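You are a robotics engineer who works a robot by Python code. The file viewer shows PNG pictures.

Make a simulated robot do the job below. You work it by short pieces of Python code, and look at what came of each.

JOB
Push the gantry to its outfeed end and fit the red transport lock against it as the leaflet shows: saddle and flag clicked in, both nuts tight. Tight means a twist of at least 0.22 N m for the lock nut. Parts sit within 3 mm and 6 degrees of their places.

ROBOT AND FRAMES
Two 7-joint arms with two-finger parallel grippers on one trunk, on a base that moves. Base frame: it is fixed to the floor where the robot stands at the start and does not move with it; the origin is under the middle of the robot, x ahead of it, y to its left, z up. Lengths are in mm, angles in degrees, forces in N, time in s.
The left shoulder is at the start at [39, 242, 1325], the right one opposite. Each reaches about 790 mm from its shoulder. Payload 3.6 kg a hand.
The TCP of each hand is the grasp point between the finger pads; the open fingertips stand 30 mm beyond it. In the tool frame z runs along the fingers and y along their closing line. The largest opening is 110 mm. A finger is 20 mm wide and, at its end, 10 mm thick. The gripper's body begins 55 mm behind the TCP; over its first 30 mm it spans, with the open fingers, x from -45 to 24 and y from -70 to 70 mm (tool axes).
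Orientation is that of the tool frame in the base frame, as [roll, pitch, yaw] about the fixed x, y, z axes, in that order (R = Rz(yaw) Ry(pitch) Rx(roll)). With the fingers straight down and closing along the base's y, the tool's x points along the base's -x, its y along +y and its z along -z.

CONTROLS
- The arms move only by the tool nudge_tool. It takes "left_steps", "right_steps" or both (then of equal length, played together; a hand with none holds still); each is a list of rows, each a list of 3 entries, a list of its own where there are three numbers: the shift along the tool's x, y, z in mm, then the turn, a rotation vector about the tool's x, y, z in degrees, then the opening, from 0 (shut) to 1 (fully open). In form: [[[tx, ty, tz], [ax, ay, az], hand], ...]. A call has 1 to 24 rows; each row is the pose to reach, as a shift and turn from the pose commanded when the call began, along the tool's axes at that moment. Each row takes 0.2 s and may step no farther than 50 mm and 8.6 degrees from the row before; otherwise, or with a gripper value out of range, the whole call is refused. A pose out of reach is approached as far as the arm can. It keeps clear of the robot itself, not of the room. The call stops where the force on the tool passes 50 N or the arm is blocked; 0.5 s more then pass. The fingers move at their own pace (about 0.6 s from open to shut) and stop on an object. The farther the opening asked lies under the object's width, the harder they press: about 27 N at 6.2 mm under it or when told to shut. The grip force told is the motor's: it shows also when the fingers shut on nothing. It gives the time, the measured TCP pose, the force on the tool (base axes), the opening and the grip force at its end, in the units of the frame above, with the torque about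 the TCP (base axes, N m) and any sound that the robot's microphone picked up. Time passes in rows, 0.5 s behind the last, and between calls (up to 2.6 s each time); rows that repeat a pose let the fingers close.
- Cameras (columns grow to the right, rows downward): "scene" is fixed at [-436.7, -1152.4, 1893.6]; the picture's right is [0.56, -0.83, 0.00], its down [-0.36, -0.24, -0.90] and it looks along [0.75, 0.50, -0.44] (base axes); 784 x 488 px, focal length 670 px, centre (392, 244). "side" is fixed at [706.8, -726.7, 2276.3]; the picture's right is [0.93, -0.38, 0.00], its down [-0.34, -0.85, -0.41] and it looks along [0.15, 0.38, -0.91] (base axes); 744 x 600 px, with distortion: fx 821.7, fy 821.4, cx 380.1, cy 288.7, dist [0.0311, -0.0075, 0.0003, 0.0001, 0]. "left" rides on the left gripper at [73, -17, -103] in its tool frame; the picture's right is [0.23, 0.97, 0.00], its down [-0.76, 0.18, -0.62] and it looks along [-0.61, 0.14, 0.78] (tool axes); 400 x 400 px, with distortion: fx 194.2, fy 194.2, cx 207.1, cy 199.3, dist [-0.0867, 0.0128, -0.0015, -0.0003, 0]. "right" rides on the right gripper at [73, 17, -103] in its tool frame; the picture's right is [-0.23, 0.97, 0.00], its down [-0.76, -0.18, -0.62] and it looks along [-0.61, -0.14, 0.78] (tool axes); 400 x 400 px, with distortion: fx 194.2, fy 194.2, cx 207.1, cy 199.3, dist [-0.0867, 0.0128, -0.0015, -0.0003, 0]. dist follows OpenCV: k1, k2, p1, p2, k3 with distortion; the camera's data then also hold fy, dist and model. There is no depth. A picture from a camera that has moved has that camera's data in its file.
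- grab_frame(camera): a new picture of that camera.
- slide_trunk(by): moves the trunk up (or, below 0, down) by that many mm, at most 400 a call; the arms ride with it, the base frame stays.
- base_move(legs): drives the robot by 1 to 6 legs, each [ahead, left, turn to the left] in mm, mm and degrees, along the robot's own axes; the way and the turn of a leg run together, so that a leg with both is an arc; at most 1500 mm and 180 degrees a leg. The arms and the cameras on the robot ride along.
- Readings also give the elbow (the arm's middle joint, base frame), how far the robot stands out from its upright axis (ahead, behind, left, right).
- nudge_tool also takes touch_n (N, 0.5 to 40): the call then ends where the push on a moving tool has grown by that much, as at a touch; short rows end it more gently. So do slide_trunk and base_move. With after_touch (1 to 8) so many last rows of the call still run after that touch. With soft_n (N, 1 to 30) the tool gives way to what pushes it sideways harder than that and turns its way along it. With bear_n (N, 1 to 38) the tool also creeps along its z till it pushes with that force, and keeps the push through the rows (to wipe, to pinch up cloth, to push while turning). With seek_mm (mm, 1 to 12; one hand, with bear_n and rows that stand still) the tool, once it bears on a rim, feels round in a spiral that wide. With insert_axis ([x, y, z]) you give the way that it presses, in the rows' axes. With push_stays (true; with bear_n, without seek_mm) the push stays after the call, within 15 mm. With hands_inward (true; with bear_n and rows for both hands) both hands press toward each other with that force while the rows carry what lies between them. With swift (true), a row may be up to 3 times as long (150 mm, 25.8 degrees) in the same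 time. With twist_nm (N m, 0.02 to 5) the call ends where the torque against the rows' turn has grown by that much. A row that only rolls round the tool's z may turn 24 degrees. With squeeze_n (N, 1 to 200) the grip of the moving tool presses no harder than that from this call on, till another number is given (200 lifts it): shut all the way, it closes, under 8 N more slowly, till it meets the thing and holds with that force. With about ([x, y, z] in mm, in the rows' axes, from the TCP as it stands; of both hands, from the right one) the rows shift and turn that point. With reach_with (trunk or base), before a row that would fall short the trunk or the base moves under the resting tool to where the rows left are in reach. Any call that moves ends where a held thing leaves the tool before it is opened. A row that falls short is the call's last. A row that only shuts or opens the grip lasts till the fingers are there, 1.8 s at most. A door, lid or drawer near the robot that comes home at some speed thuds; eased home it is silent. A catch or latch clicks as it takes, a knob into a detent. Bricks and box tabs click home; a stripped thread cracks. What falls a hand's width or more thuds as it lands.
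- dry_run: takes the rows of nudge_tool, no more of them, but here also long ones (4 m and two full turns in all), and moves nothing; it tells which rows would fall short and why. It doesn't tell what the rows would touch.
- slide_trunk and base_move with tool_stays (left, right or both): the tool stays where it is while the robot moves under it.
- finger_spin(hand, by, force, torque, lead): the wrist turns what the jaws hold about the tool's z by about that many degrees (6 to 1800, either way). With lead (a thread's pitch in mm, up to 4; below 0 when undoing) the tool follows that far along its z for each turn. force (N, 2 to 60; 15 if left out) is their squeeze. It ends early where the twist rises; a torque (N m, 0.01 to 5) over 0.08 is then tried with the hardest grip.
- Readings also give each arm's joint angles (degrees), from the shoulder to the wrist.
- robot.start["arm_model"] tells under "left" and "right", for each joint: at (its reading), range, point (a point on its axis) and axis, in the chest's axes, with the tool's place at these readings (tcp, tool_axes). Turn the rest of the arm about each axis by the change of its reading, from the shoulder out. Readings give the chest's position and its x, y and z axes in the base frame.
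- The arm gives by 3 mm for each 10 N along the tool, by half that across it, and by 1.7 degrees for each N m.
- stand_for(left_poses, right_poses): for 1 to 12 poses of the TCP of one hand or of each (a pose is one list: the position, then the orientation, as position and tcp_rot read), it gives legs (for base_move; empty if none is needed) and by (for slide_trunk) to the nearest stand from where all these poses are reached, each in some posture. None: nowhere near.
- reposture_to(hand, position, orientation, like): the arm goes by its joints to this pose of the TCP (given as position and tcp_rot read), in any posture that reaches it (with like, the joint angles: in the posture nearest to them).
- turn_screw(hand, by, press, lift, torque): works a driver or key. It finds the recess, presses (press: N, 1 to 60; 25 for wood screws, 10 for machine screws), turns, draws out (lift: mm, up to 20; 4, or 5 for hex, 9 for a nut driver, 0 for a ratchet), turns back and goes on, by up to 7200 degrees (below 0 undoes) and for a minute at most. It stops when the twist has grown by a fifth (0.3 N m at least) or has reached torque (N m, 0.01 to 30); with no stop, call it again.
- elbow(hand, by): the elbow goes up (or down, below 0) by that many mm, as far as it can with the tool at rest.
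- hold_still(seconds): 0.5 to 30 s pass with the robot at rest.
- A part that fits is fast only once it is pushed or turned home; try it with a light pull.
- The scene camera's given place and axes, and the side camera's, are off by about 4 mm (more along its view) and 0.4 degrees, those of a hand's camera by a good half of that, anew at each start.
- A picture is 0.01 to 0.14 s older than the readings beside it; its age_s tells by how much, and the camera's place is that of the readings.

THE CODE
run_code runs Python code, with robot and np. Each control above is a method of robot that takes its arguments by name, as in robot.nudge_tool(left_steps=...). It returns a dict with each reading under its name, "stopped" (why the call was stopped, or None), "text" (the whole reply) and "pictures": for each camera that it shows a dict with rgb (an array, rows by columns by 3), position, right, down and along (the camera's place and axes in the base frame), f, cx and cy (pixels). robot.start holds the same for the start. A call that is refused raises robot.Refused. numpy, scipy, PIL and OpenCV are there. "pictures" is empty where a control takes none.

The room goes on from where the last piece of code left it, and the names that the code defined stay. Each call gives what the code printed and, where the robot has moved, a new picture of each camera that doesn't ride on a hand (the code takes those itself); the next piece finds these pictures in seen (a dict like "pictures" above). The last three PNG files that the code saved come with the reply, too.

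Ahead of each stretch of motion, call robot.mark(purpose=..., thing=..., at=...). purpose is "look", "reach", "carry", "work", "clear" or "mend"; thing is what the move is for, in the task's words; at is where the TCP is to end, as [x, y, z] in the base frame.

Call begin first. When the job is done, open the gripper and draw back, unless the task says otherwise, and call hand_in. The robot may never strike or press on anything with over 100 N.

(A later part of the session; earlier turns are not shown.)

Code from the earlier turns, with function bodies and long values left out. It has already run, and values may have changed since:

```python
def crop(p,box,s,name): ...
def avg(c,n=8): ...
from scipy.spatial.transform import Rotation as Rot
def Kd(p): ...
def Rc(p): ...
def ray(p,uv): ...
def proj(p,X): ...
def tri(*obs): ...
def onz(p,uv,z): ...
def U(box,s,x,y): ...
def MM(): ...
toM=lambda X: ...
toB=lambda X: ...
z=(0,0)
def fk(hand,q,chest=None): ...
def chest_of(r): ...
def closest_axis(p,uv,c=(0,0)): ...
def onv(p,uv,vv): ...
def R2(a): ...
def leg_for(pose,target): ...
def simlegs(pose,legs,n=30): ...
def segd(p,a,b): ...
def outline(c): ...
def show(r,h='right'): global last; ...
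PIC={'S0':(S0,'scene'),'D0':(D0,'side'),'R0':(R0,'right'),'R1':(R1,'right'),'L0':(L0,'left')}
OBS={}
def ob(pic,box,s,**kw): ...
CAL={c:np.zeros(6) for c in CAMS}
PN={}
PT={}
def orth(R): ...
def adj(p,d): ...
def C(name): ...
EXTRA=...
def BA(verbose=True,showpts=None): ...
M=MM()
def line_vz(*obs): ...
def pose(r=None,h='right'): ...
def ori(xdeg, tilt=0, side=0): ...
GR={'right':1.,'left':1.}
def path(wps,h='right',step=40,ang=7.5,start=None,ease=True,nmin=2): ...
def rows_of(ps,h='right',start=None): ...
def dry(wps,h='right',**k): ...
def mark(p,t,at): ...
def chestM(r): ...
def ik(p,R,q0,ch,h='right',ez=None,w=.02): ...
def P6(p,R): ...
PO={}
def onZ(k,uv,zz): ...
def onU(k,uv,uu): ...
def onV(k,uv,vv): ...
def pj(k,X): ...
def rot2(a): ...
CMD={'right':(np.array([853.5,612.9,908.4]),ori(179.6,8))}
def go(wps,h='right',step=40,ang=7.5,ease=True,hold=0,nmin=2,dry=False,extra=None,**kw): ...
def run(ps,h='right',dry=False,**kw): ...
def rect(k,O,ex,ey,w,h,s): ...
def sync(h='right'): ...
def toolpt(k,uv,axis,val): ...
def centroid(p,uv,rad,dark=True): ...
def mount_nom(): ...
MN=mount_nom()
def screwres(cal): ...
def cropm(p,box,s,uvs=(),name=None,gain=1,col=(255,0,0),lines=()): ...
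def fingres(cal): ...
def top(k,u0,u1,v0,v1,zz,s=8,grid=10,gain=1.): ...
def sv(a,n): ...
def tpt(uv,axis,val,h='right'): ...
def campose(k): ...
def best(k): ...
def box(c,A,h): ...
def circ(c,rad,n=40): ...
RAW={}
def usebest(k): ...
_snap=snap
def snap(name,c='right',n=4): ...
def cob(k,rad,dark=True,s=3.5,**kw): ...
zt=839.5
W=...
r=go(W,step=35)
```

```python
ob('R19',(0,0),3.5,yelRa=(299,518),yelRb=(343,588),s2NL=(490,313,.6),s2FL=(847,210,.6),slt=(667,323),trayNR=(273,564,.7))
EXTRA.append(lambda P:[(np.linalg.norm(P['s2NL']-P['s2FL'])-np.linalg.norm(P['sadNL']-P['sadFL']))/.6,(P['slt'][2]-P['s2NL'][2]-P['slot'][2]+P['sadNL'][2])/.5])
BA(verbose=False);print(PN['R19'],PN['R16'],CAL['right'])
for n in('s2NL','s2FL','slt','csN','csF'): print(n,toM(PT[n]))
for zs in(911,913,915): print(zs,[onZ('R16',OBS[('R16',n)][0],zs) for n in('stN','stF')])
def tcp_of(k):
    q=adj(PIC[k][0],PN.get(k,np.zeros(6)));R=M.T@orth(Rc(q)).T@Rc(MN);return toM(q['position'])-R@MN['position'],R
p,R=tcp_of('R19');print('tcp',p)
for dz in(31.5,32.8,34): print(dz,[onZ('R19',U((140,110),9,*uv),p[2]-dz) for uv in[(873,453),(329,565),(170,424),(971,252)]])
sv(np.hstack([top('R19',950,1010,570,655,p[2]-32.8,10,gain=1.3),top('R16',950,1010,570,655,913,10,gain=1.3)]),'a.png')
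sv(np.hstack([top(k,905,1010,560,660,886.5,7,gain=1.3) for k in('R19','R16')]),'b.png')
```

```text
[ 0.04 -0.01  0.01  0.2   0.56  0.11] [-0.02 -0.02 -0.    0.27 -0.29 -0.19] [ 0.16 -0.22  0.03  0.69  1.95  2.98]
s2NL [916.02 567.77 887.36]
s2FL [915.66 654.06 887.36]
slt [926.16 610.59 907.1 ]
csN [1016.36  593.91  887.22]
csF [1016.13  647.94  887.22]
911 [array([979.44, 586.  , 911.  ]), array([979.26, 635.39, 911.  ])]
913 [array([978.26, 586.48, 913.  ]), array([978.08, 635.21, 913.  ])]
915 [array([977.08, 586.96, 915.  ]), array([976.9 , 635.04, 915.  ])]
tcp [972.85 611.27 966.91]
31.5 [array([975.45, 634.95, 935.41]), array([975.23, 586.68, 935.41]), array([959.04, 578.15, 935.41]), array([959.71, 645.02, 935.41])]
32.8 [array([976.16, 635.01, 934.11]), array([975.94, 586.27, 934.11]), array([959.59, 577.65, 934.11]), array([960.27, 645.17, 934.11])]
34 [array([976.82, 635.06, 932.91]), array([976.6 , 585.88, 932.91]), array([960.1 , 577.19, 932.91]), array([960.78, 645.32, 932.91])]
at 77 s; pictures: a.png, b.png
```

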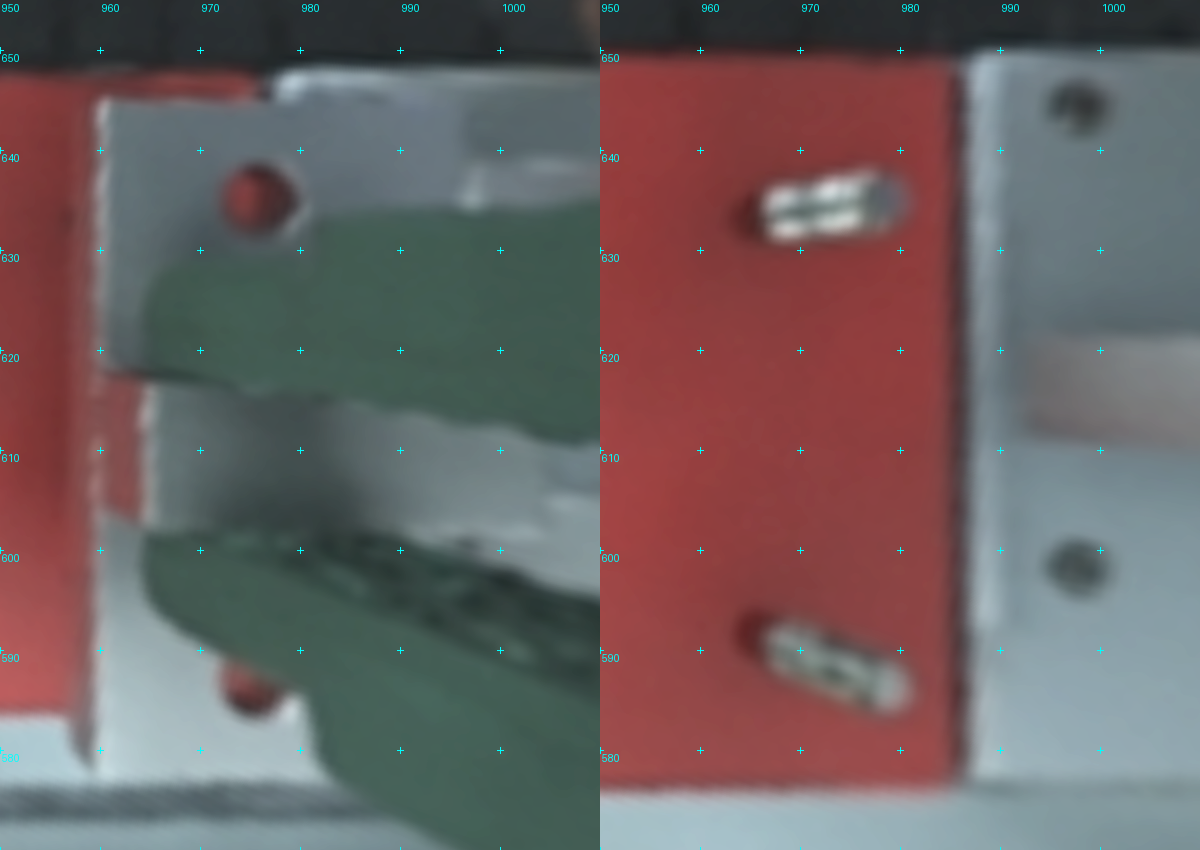

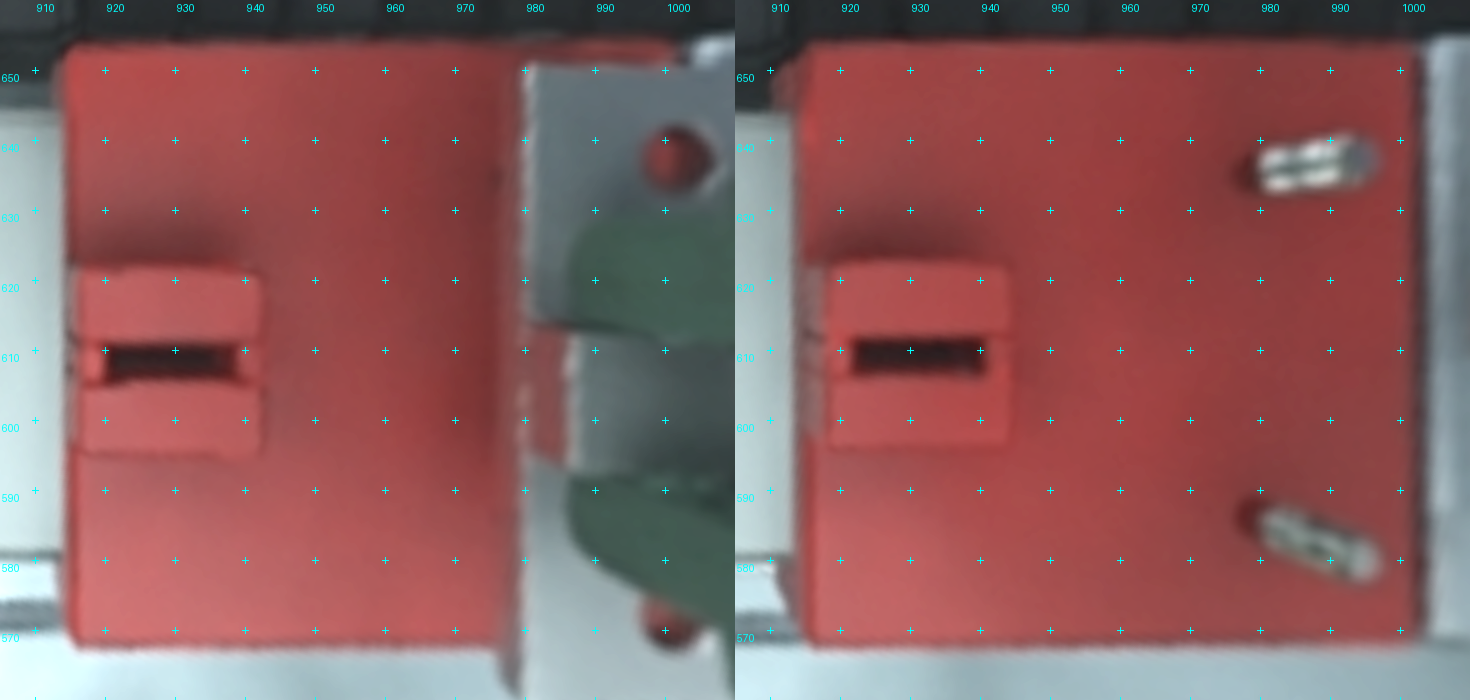

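```python
def Rz(a): return Rot.from_euler('z',a,degrees=True).as_matrix()
c,R=CMD['right'];c=tcp_of('R19')[0];CMD['right']=(c,R)
R2n=Rz(.5)@Rot.from_euler('y',-.3,degrees=True).as_matrix()@R
r=go([(c+[1.5,.15,-7],R2n,0),(c+[1.5,.15,-46],None,0)],step=2.2,touch_n=4)
snap('R20');print(PO['R20'][0]);crop(R20,(0,0,400,260),3.5,'a.png');crop(R20,(140,110,290,225),9,'b.png')
```

```text
t 80.9 stop: stopped in row 19 (right hand): the force on the tool changed by as much as was asked; the commanded pose now lies on the row's line, as far along as the tool got | M [973.78 611.29 931.4 ] x [-1.   -0.01 -0.01] z [ 0.01 -0.01 -1.  ] F [-0.07  0.42 -0.7 ] T [ 0.02 -0.03  0.02] w 13.1 27.3
   q [72.7, 51.3, -97.3, 54.8, -109.1, 75.9, -96.1] elb [1011.  354. 1249.] base [602.61  24.53] 46.3 chest z 1327.0
   extra {"right joints allow a turn about the tool's z of": [270.0, -70.0], 'stopped in row 19 (right hand)': "the force on the tool changed by as much as was asked; the commanded pose now lies on the row's line, as far along as the tool got"}
   meas-cmd [-0.57 -0.12 -0.01] [-0.3  0.2 -0. ]
[974.07 611.47 931.27]
at 81 s; pictures: scene, side, a.png, b.png
```

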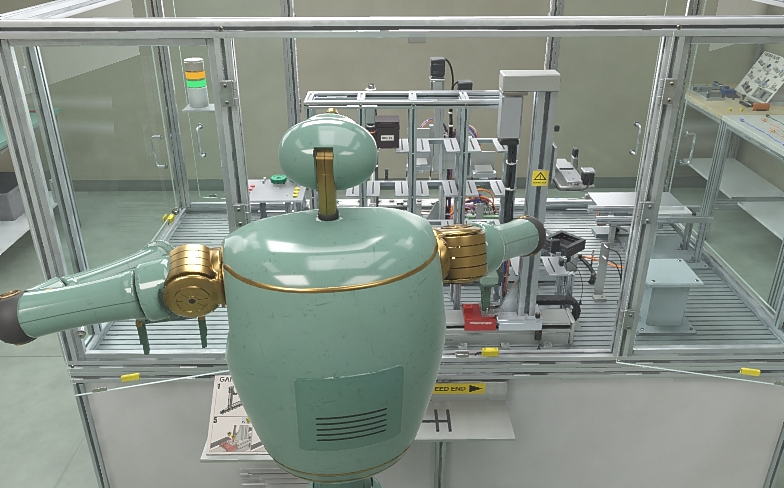

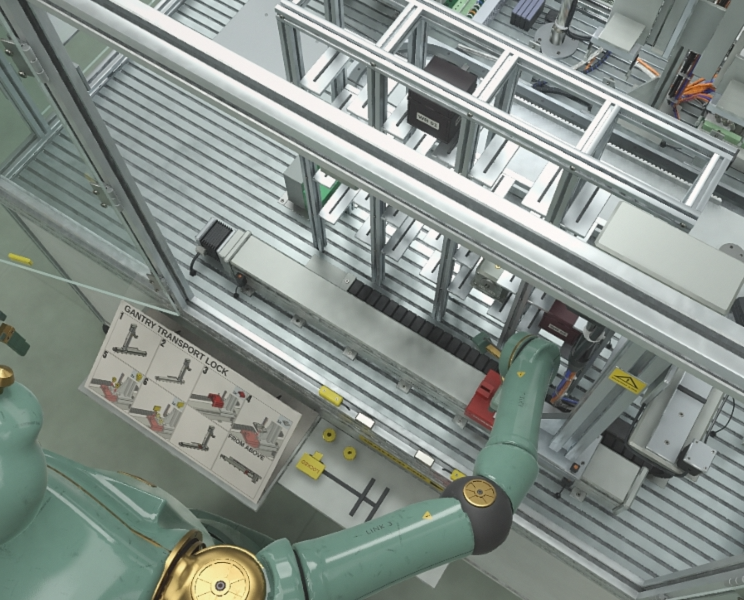

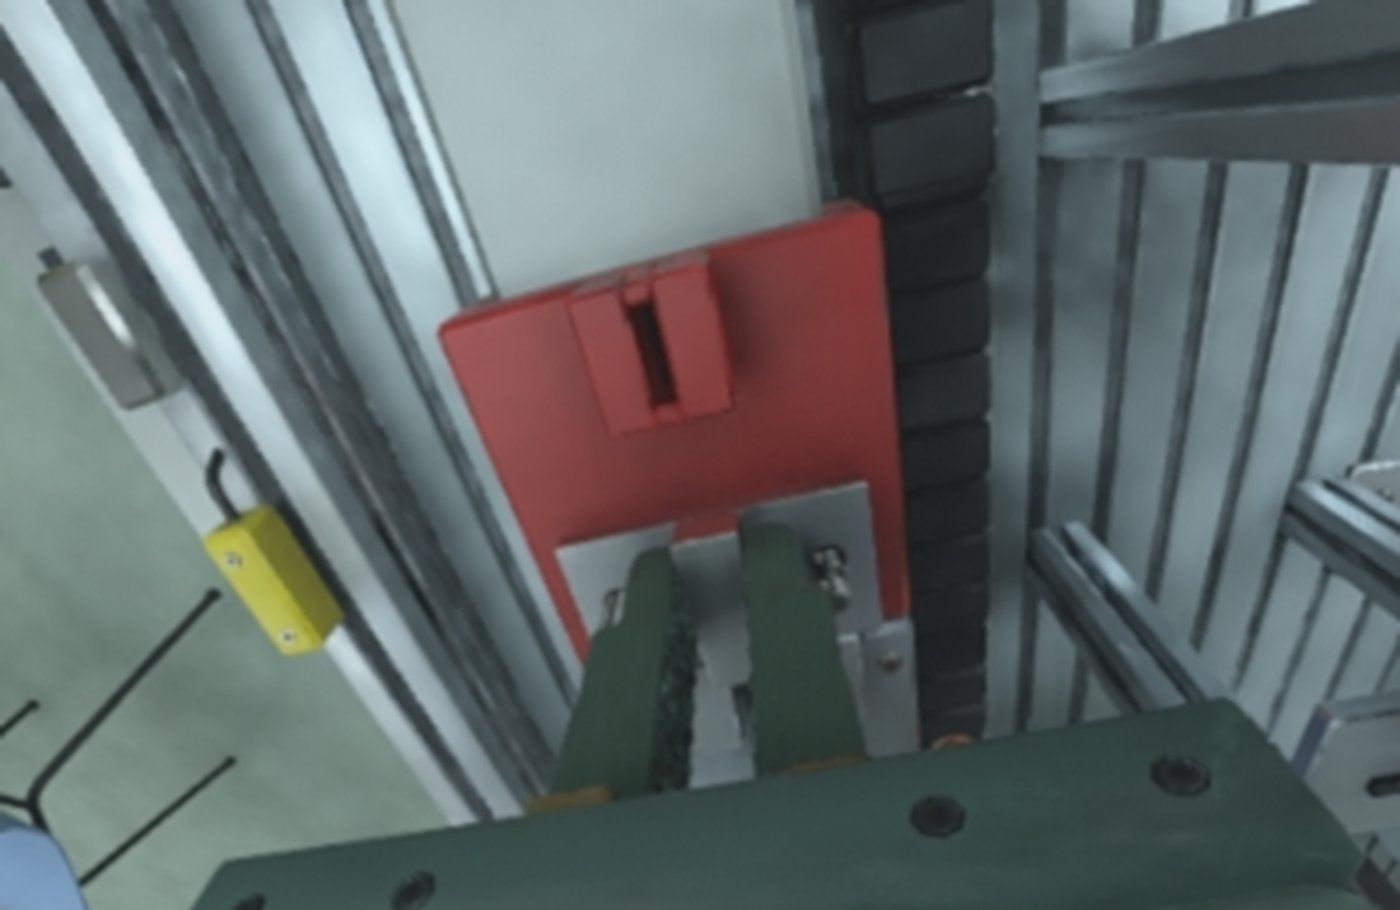

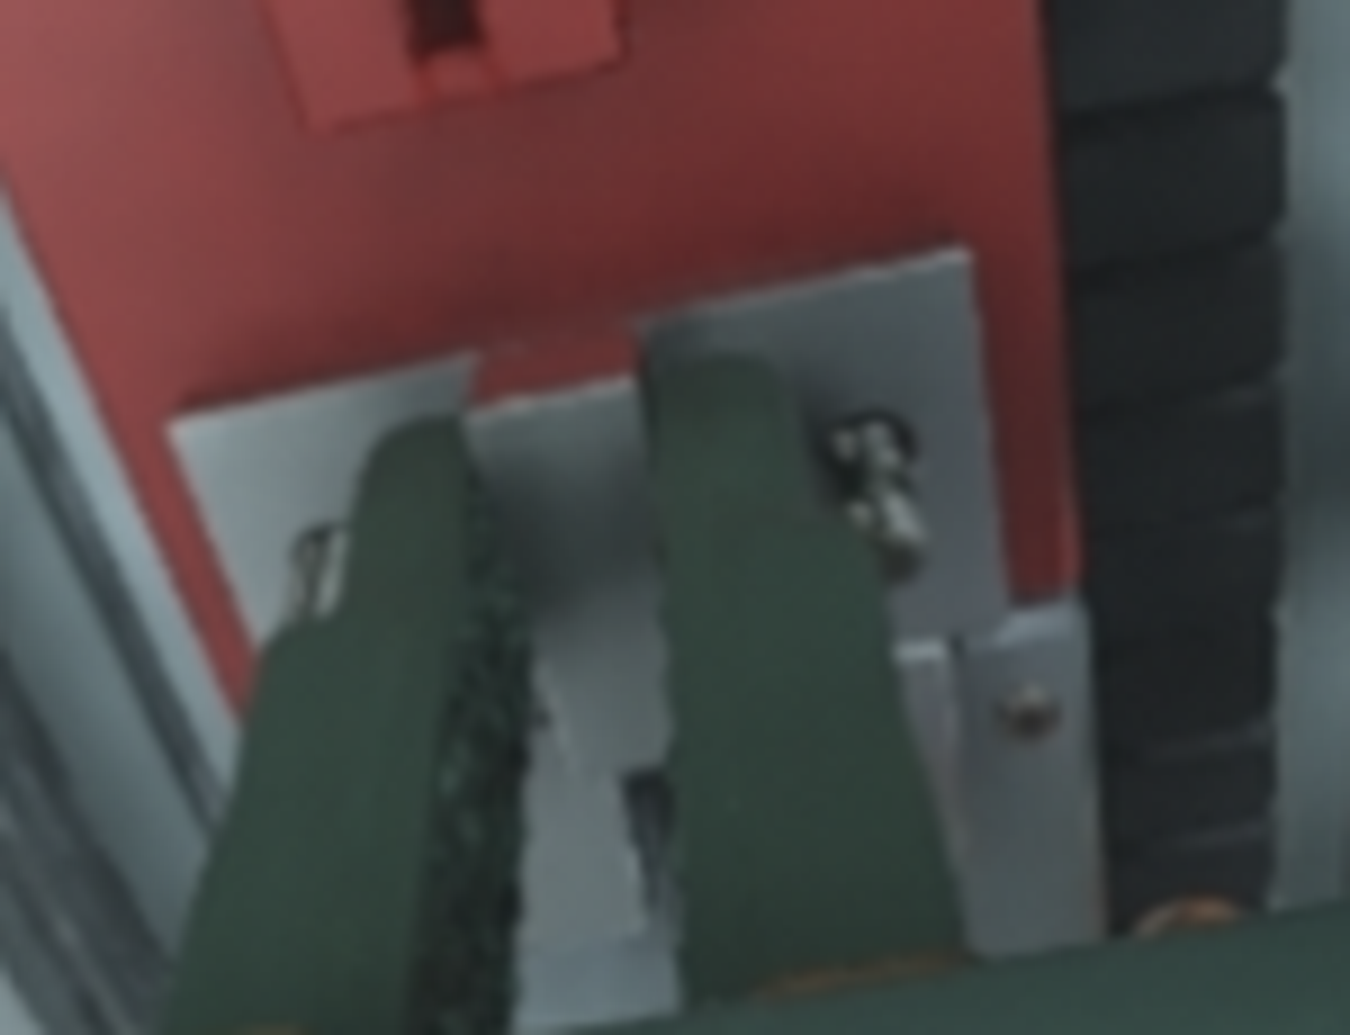

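```python
p,R=tcp_of('R19');z0=p[2]-32.8
a=cropm(R19,(150,130,260,170),12,pj('R19',[(959.6,577.65,z0-t) for t in(0,6,10,12)]+[(960.27,645.17,z0-t) for t in(0,6,10,12)]),gain=1.6,col=(0,255,255))
p2,_=tcp_of('R20');dd=p2-p
b=cropm(R20,(150,130,260,170),12,pj('R19',[(959.6,577.65,z0-t) for t in(0,6,10,12)]+[(960.27,645.17,z0-t) for t in(0,6,10,12)]),gain=1.6,col=(0,255,255))
sv(np.vstack([a,b]),'a.png')
snap('S5','scene');cropm(S5,(455,290,525,340),16,pj('S5',[(961,577.5,898.5),(961,577.5,887.3),(997,577.5,898.5),(997,577.5,887.3)]),'b.png',col=(0,255,255))
cropm(R2,(145,180,200,215),20,pj('R2',[toM(PT[n])-[0,0,t] for n in('bLF','bLN') for t in(0,6,11,16.5)]),'c.png',gain=1.3)
```

```text
at 81 s; pictures: a.png, b.png, c.png
```

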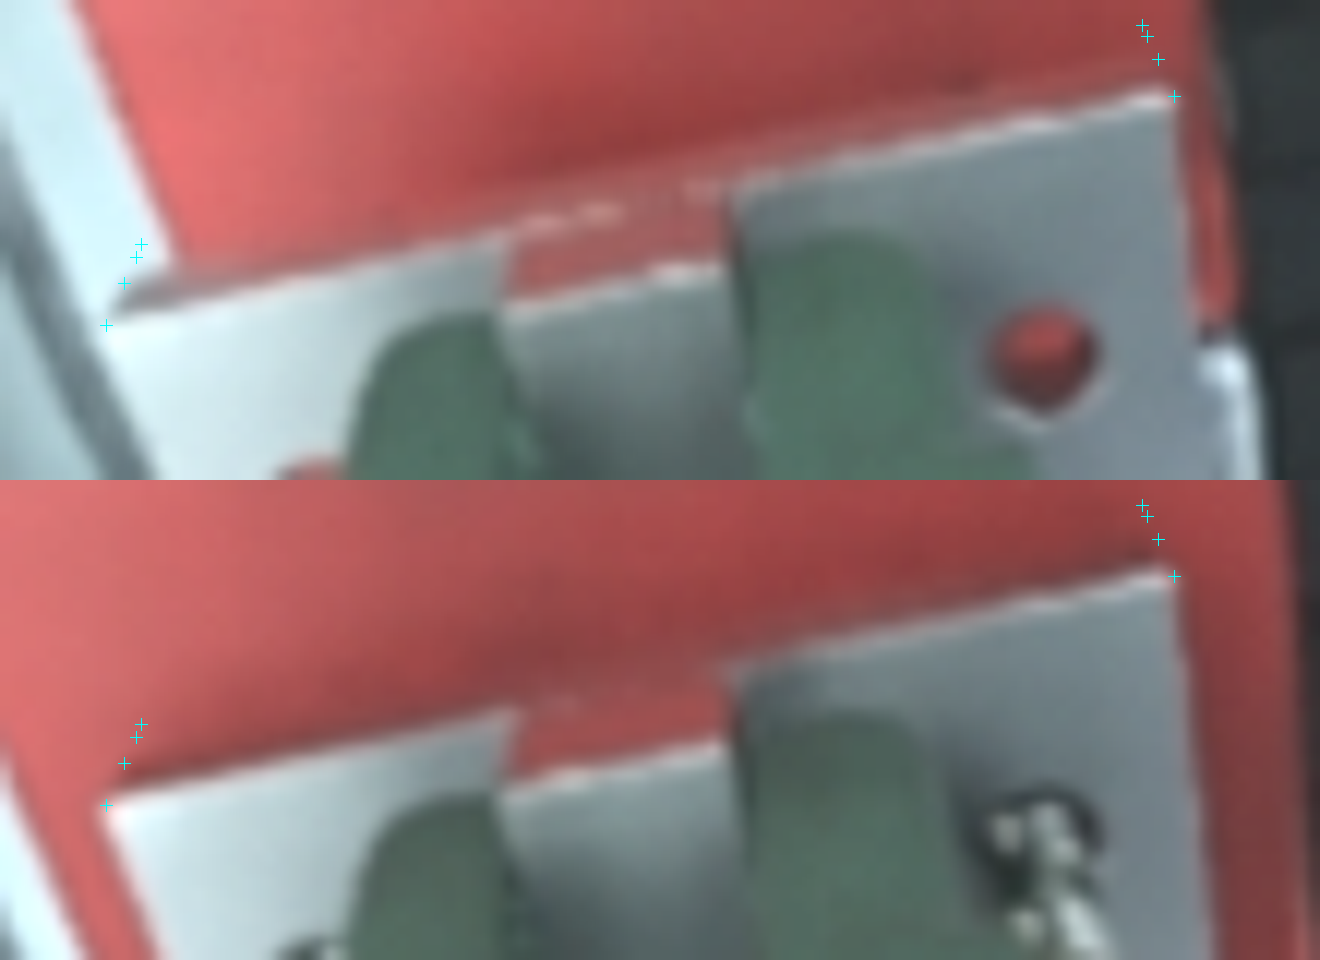

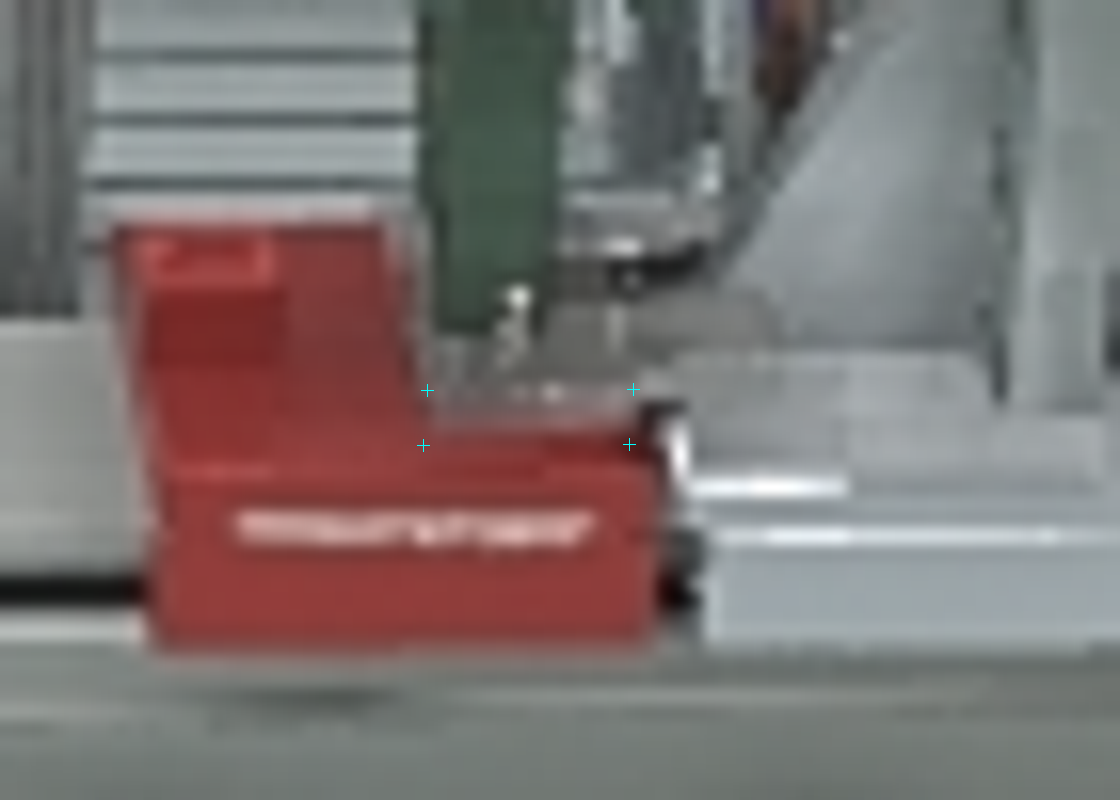

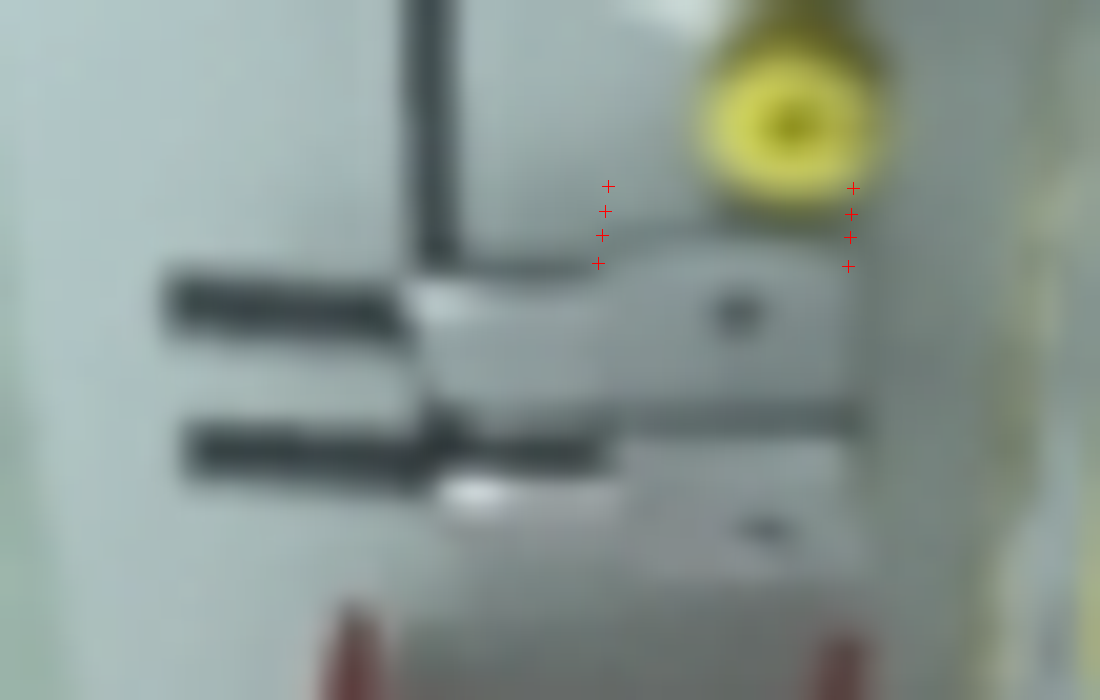

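```python
c,R=CMD['right']
r=go([(c+[0,0,-9],None,0)],step=1,ease=False,touch_n=8)
print(r['text'][-200:])
snap('R21');print(PO['R21'][0]);crop(R21,(140,110,290,225),9,'a.png')
snap('S5','scene');cropm(S5,(455,290,525,340),16,pj('S5',[(961,577.5,898.5),(961,577.5,887.3),(997,577.5,898.5),(997,577.5,887.3)]),'b.png',col=(0,255,255))
```

```text
t 82.4 stop: stopped in row 5 (right hand): the force on the tool changed by as much as was asked; the commanded pose now lies on the row's line, as far along as the tool got | M [974.06 611.34 930.9 ] x [-1.   -0.01 -0.01] z [ 0.01 -0.   -1.  ] F [0.79 0.79 2.2 ] T [-0.02  0.01 -0.01] w 13.1 26.9
   q [72.5, 51.4, -97.0, 54.7, -108.8, 75.5, -96.3] elb [1012.  352. 1246.] base [602.61  24.53] 46.3 chest z 1327.0
   extra {"right joints allow a turn about the tool's z of": [270.0, -70.0], 'stopped in row 5 (right hand)': "the force on the tool changed by as much as was asked; the commanded pose now lies on the row's line, as far along as the tool got"}
   meas-cmd [-0.29 -0.08 -0.01] [-0.21  0.6   0.1 ]
5, -0.0002], [0.0353, 0.0376, 0.9987]]
stopped in row 5 (right hand): the force on the tool changed by as much as was asked; the commanded pose now lies on the row's line, as far along as the tool got
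[973.18 611.44 930.78]
at 82 s; pictures: scene, side, a.png, b.png
```

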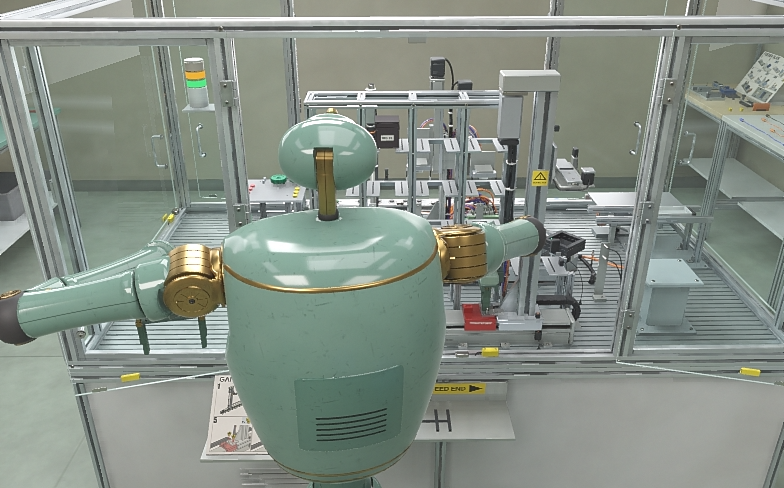

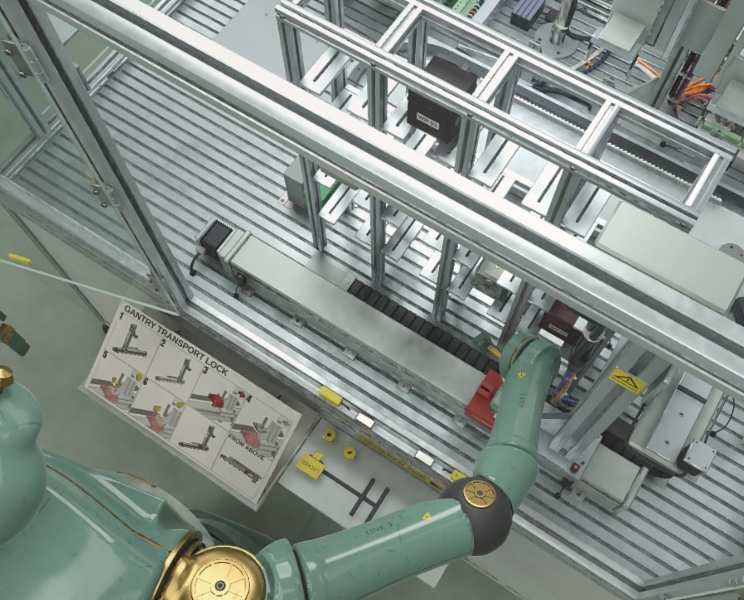

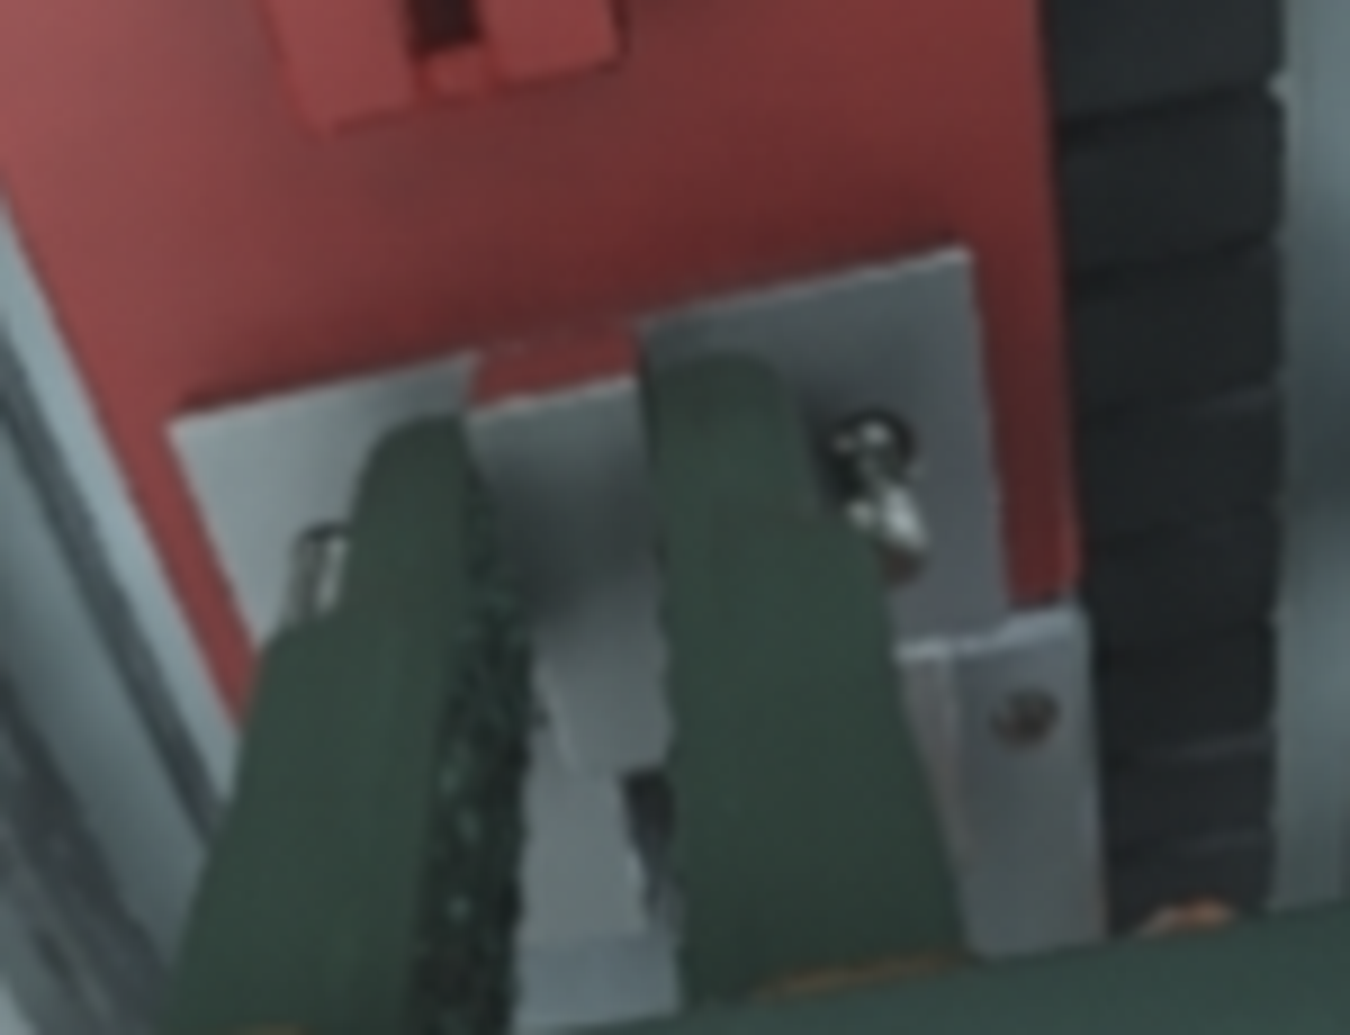

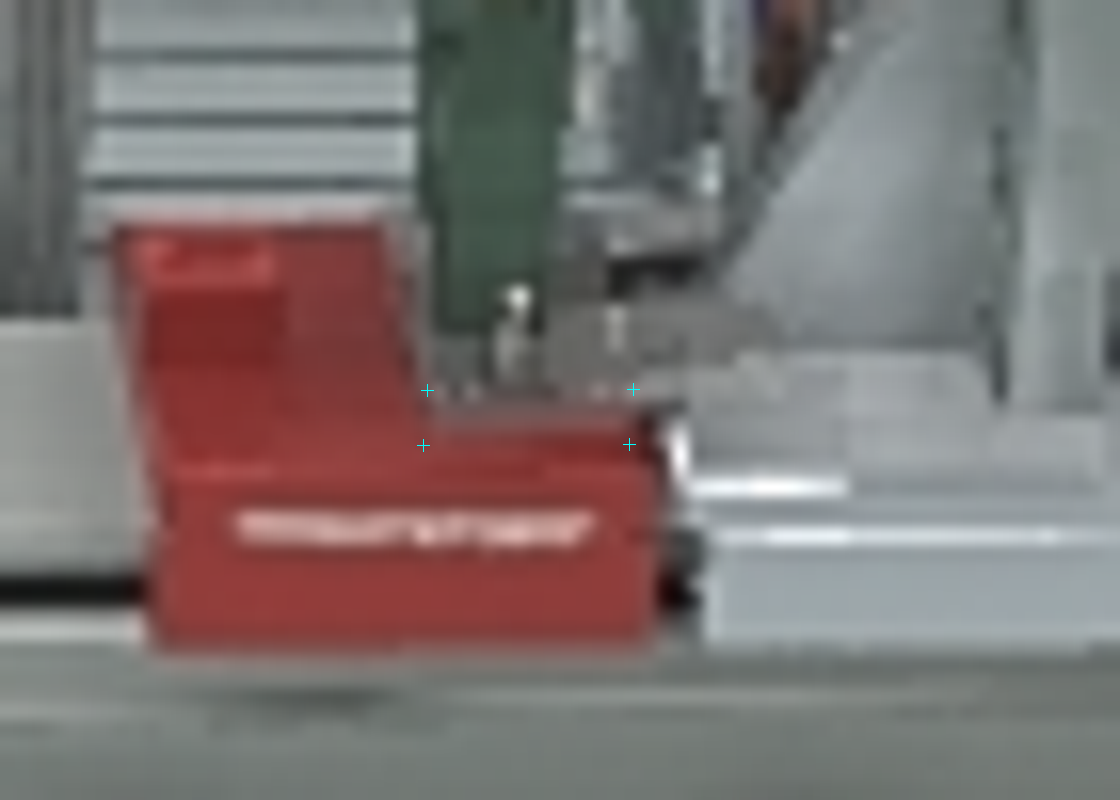

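```python
mark('clear','bridge plate',(968,604,975))
c,R=CMD['right'];GR['right']=.165
ps=[(c,R,.165)]+path([(c+[0,0,22],None,.165),((968,604,975),None,.2)],step=20,start=(c,R))
r=run(ps)
snap('R22');print(PO['R22'][0]);crop(R22,(0,0,400,260),3.5,'a.png');crop(R22,(140,110,290,225),9,'b.png')
def boxpts(lo,hi,d=6):
    ax=[np.linspace(a,b,max(2,int(np.ceil((b-a)/d))+1)) for a,b in zip(lo,hi)];G=np.array(np.meshgrid(*ax)).reshape(3,-1).T
    return G[(np.isclose(G,lo)|np.isclose(G,hi)).any(1)]
def grip_pts(w,fingers=True):
    L=[boxpts((-24,-58,-102),(24,58,-55)),boxpts((-45,-18,-100),(-22,18,-55))]
    L+=[circ((0,0,zz),36) for zz in range(-130,-99,6)]+[circ((0,0,zz),42) for zz in range(-230,-130,10)]
    A=Rc(MN).T;L.append(MN['position']+boxpts((-12,-12,-24),(12,12,0))@A.T)
    if fingers:
        for s in(1,-1): L+=[boxpts((-10,w/2,2),(10,w/2+10,30),4)*[1,s,1],boxpts((-10,w/2,-55),(10,w/2+15,2))*[1,s,1]]
    return np.vstack(L)
def sdbox(X,lo,hi):
    q=np.maximum(np.array(lo)-X,X-np.array(hi));return np.linalg.norm(np.maximum(q,0),axis=1)+np.minimum(q.max(1),0)
la=np.arctan2(819-698,417-255);RL=Rot.from_euler('x',la).as_matrix()
ENV={'wall':((0,456,0),(1400,492,842)),'tray':((236,308,690),(1024,456,697.5)),'shelf':((236,243,690),(675,456,698)),'magL':((757,453,840),(793,473,851)),'magR':((880,453,840),(916,473,851)),'yelL':((682,458,840),(730,479,860)),'yelR':((950,458,840),(998,479,860))}
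def clear(p,R,w,env=None,fingers=True):
    X=p+grip_pts(w,fingers)@R.T;d={k:sdbox(X,*b).min() for k,b in (env or ENV).items()}
    d['leaf']=sdbox((X-[0,255,698])@RL,(245,0,-4),(670,203,1)).min();k=min(d,key=d.get);return round(d[k],1),k
for n in('nut1','nut2'):
    N=toM(PT[n]);print(n,N)
    for az in(-100,-90,-80,-70,-60,-45):
        o=[]
        for t in(10,15,20,25,30,35):
            R=ori(az,t);o.append(clear(N-[0,0,5]-R@[0,0,25],R,36))
        print(az,o)
sv(top('R17',690,790,405,450,723.3,12,gain=1.5),'c.png')
```

```text
t 84.2 stop: None | M [967.09 603.28 975.  ] x [-1.   -0.01 -0.02] z [ 0.02  0.   -1.  ] F [-0.34 -0.49 -0.3 ] T [ 0.02 -0.02 -0.02] w 22.1 0.0
   q [78.4, 56.6, -98.6, 65.7, -112.9, 80.8, -92.0] elb [1034.  345. 1271.] base [602.61  24.53] 46.3 chest z 1327.0
   extra {"right joints allow a turn about the tool's z of": [270.0, -80.0]}
   meas-cmd [-0.91 -0.72  0.  ] [-0.  0.  0.]
[967.46 603.63 974.36]
nut1 [712.28 429.56 723.33]
-100 [(np.float64(-6.6), 'wall'), (np.float64(-2.4), 'leaf'), (np.float64(-2.4), 'leaf'), (np.float64(-2.3), 'leaf'), (np.float64(-2.5), 'leaf'), (np.float64(-2.3), 'leaf')]
-90 [(np.float64(-4.0), 'wall'), (np.float64(-2.3), 'leaf'), (np.float64(-2.0), 'leaf'), (np.float64(-2.4), 'leaf'), (np.float64(-2.5), 'leaf'), (np.float64(-2.4), 'leaf')]
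-80 [(np.float64(-6.6), 'wall'), (np.float64(-2.5), 'leaf'), (np.float64(-2.3), 'leaf'), (np.float64(-2.2), 'leaf'), (np.float64(-2.3), 'leaf'), (np.float64(-2.0), 'leaf')]
-70 [(np.float64(-8.3), 'wall'), (np.float64(-2.4), 'leaf'), (np.float64(-2.2), 'leaf'), (np.float64(-2.2), 'leaf'), (np.float64(-1.4), 'leaf'), (np.float64(1.0), 'leaf')]
-60 [(np.float64(-11.0), 'wall'), (np.float64(-4.7), 'wall'), (np.float64(-2.5), 'leaf'), (np.float64(0.7), 'leaf'), (np.float64(2.8), 'wall'), (np.float64(2.9), 'wall')]
-45 [(np.float64(-17.4), 'wall'), (np.float64(-16.3), 'wall'), (np.float64(-11.2), 'wall'), (np.float64(-6.0), 'wall'), (np.float64(-1.2), 'wall'), (np.float64(-1.2), 'wall')]
nut2 [763.91 422.48 723.34]
-100 [(np.float64(0.4), 'wall'), (np.float64(8.0), 'wall'), (np.float64(12.7), 'tray'), (np.float64(12.1), 'tray'), (np.float64(11.5), 'tray'), (np.float64(11.0), 'tray')]
-90 [(np.float64(3.1), 'wall'), (np.float64(10.8), 'wall'), (np.float64(12.7), 'tray'), (np.float64(12.1), 'tray'), (np.float64(11.5), 'tray'), (np.float64(11.0), 'tray')]
-80 [(np.float64(0.4), 'wall'), (np.float64(8.0), 'wall'), (np.float64(12.7), 'tray'), (np.float64(12.1), 'tray'), (np.float64(11.5), 'tray'), (np.float64(11.0), 'tray')]
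-70 [(np.float64(-1.2), 'wall'), (np.float64(6.0), 'wall'), (np.float64(12.7), 'tray'), (np.float64(12.1), 'tray'), (np.float64(11.5), 'tray'), (np.float64(11.0), 'tray')]
-60 [(np.float64(-3.9), 'wall'), (np.float64(2.4), 'wall'), (np.float64(8.7), 'wall'), (np.float64(9.8), 'wall'), (np.float64(9.9), 'wall'), (np.float64(9.9), 'wall')]
-45 [(np.float64(-14.4), 'wall'), (np.float64(-9.2), 'wall'), (np.float64(-4.1), 'wall'), (np.float64(1.0), 'wall'), (np.float64(5.8), 'wall'), (np.float64(5.9), 'wall')]
at 84 s; pictures: scene, side, a.png, b.png, c.png
```

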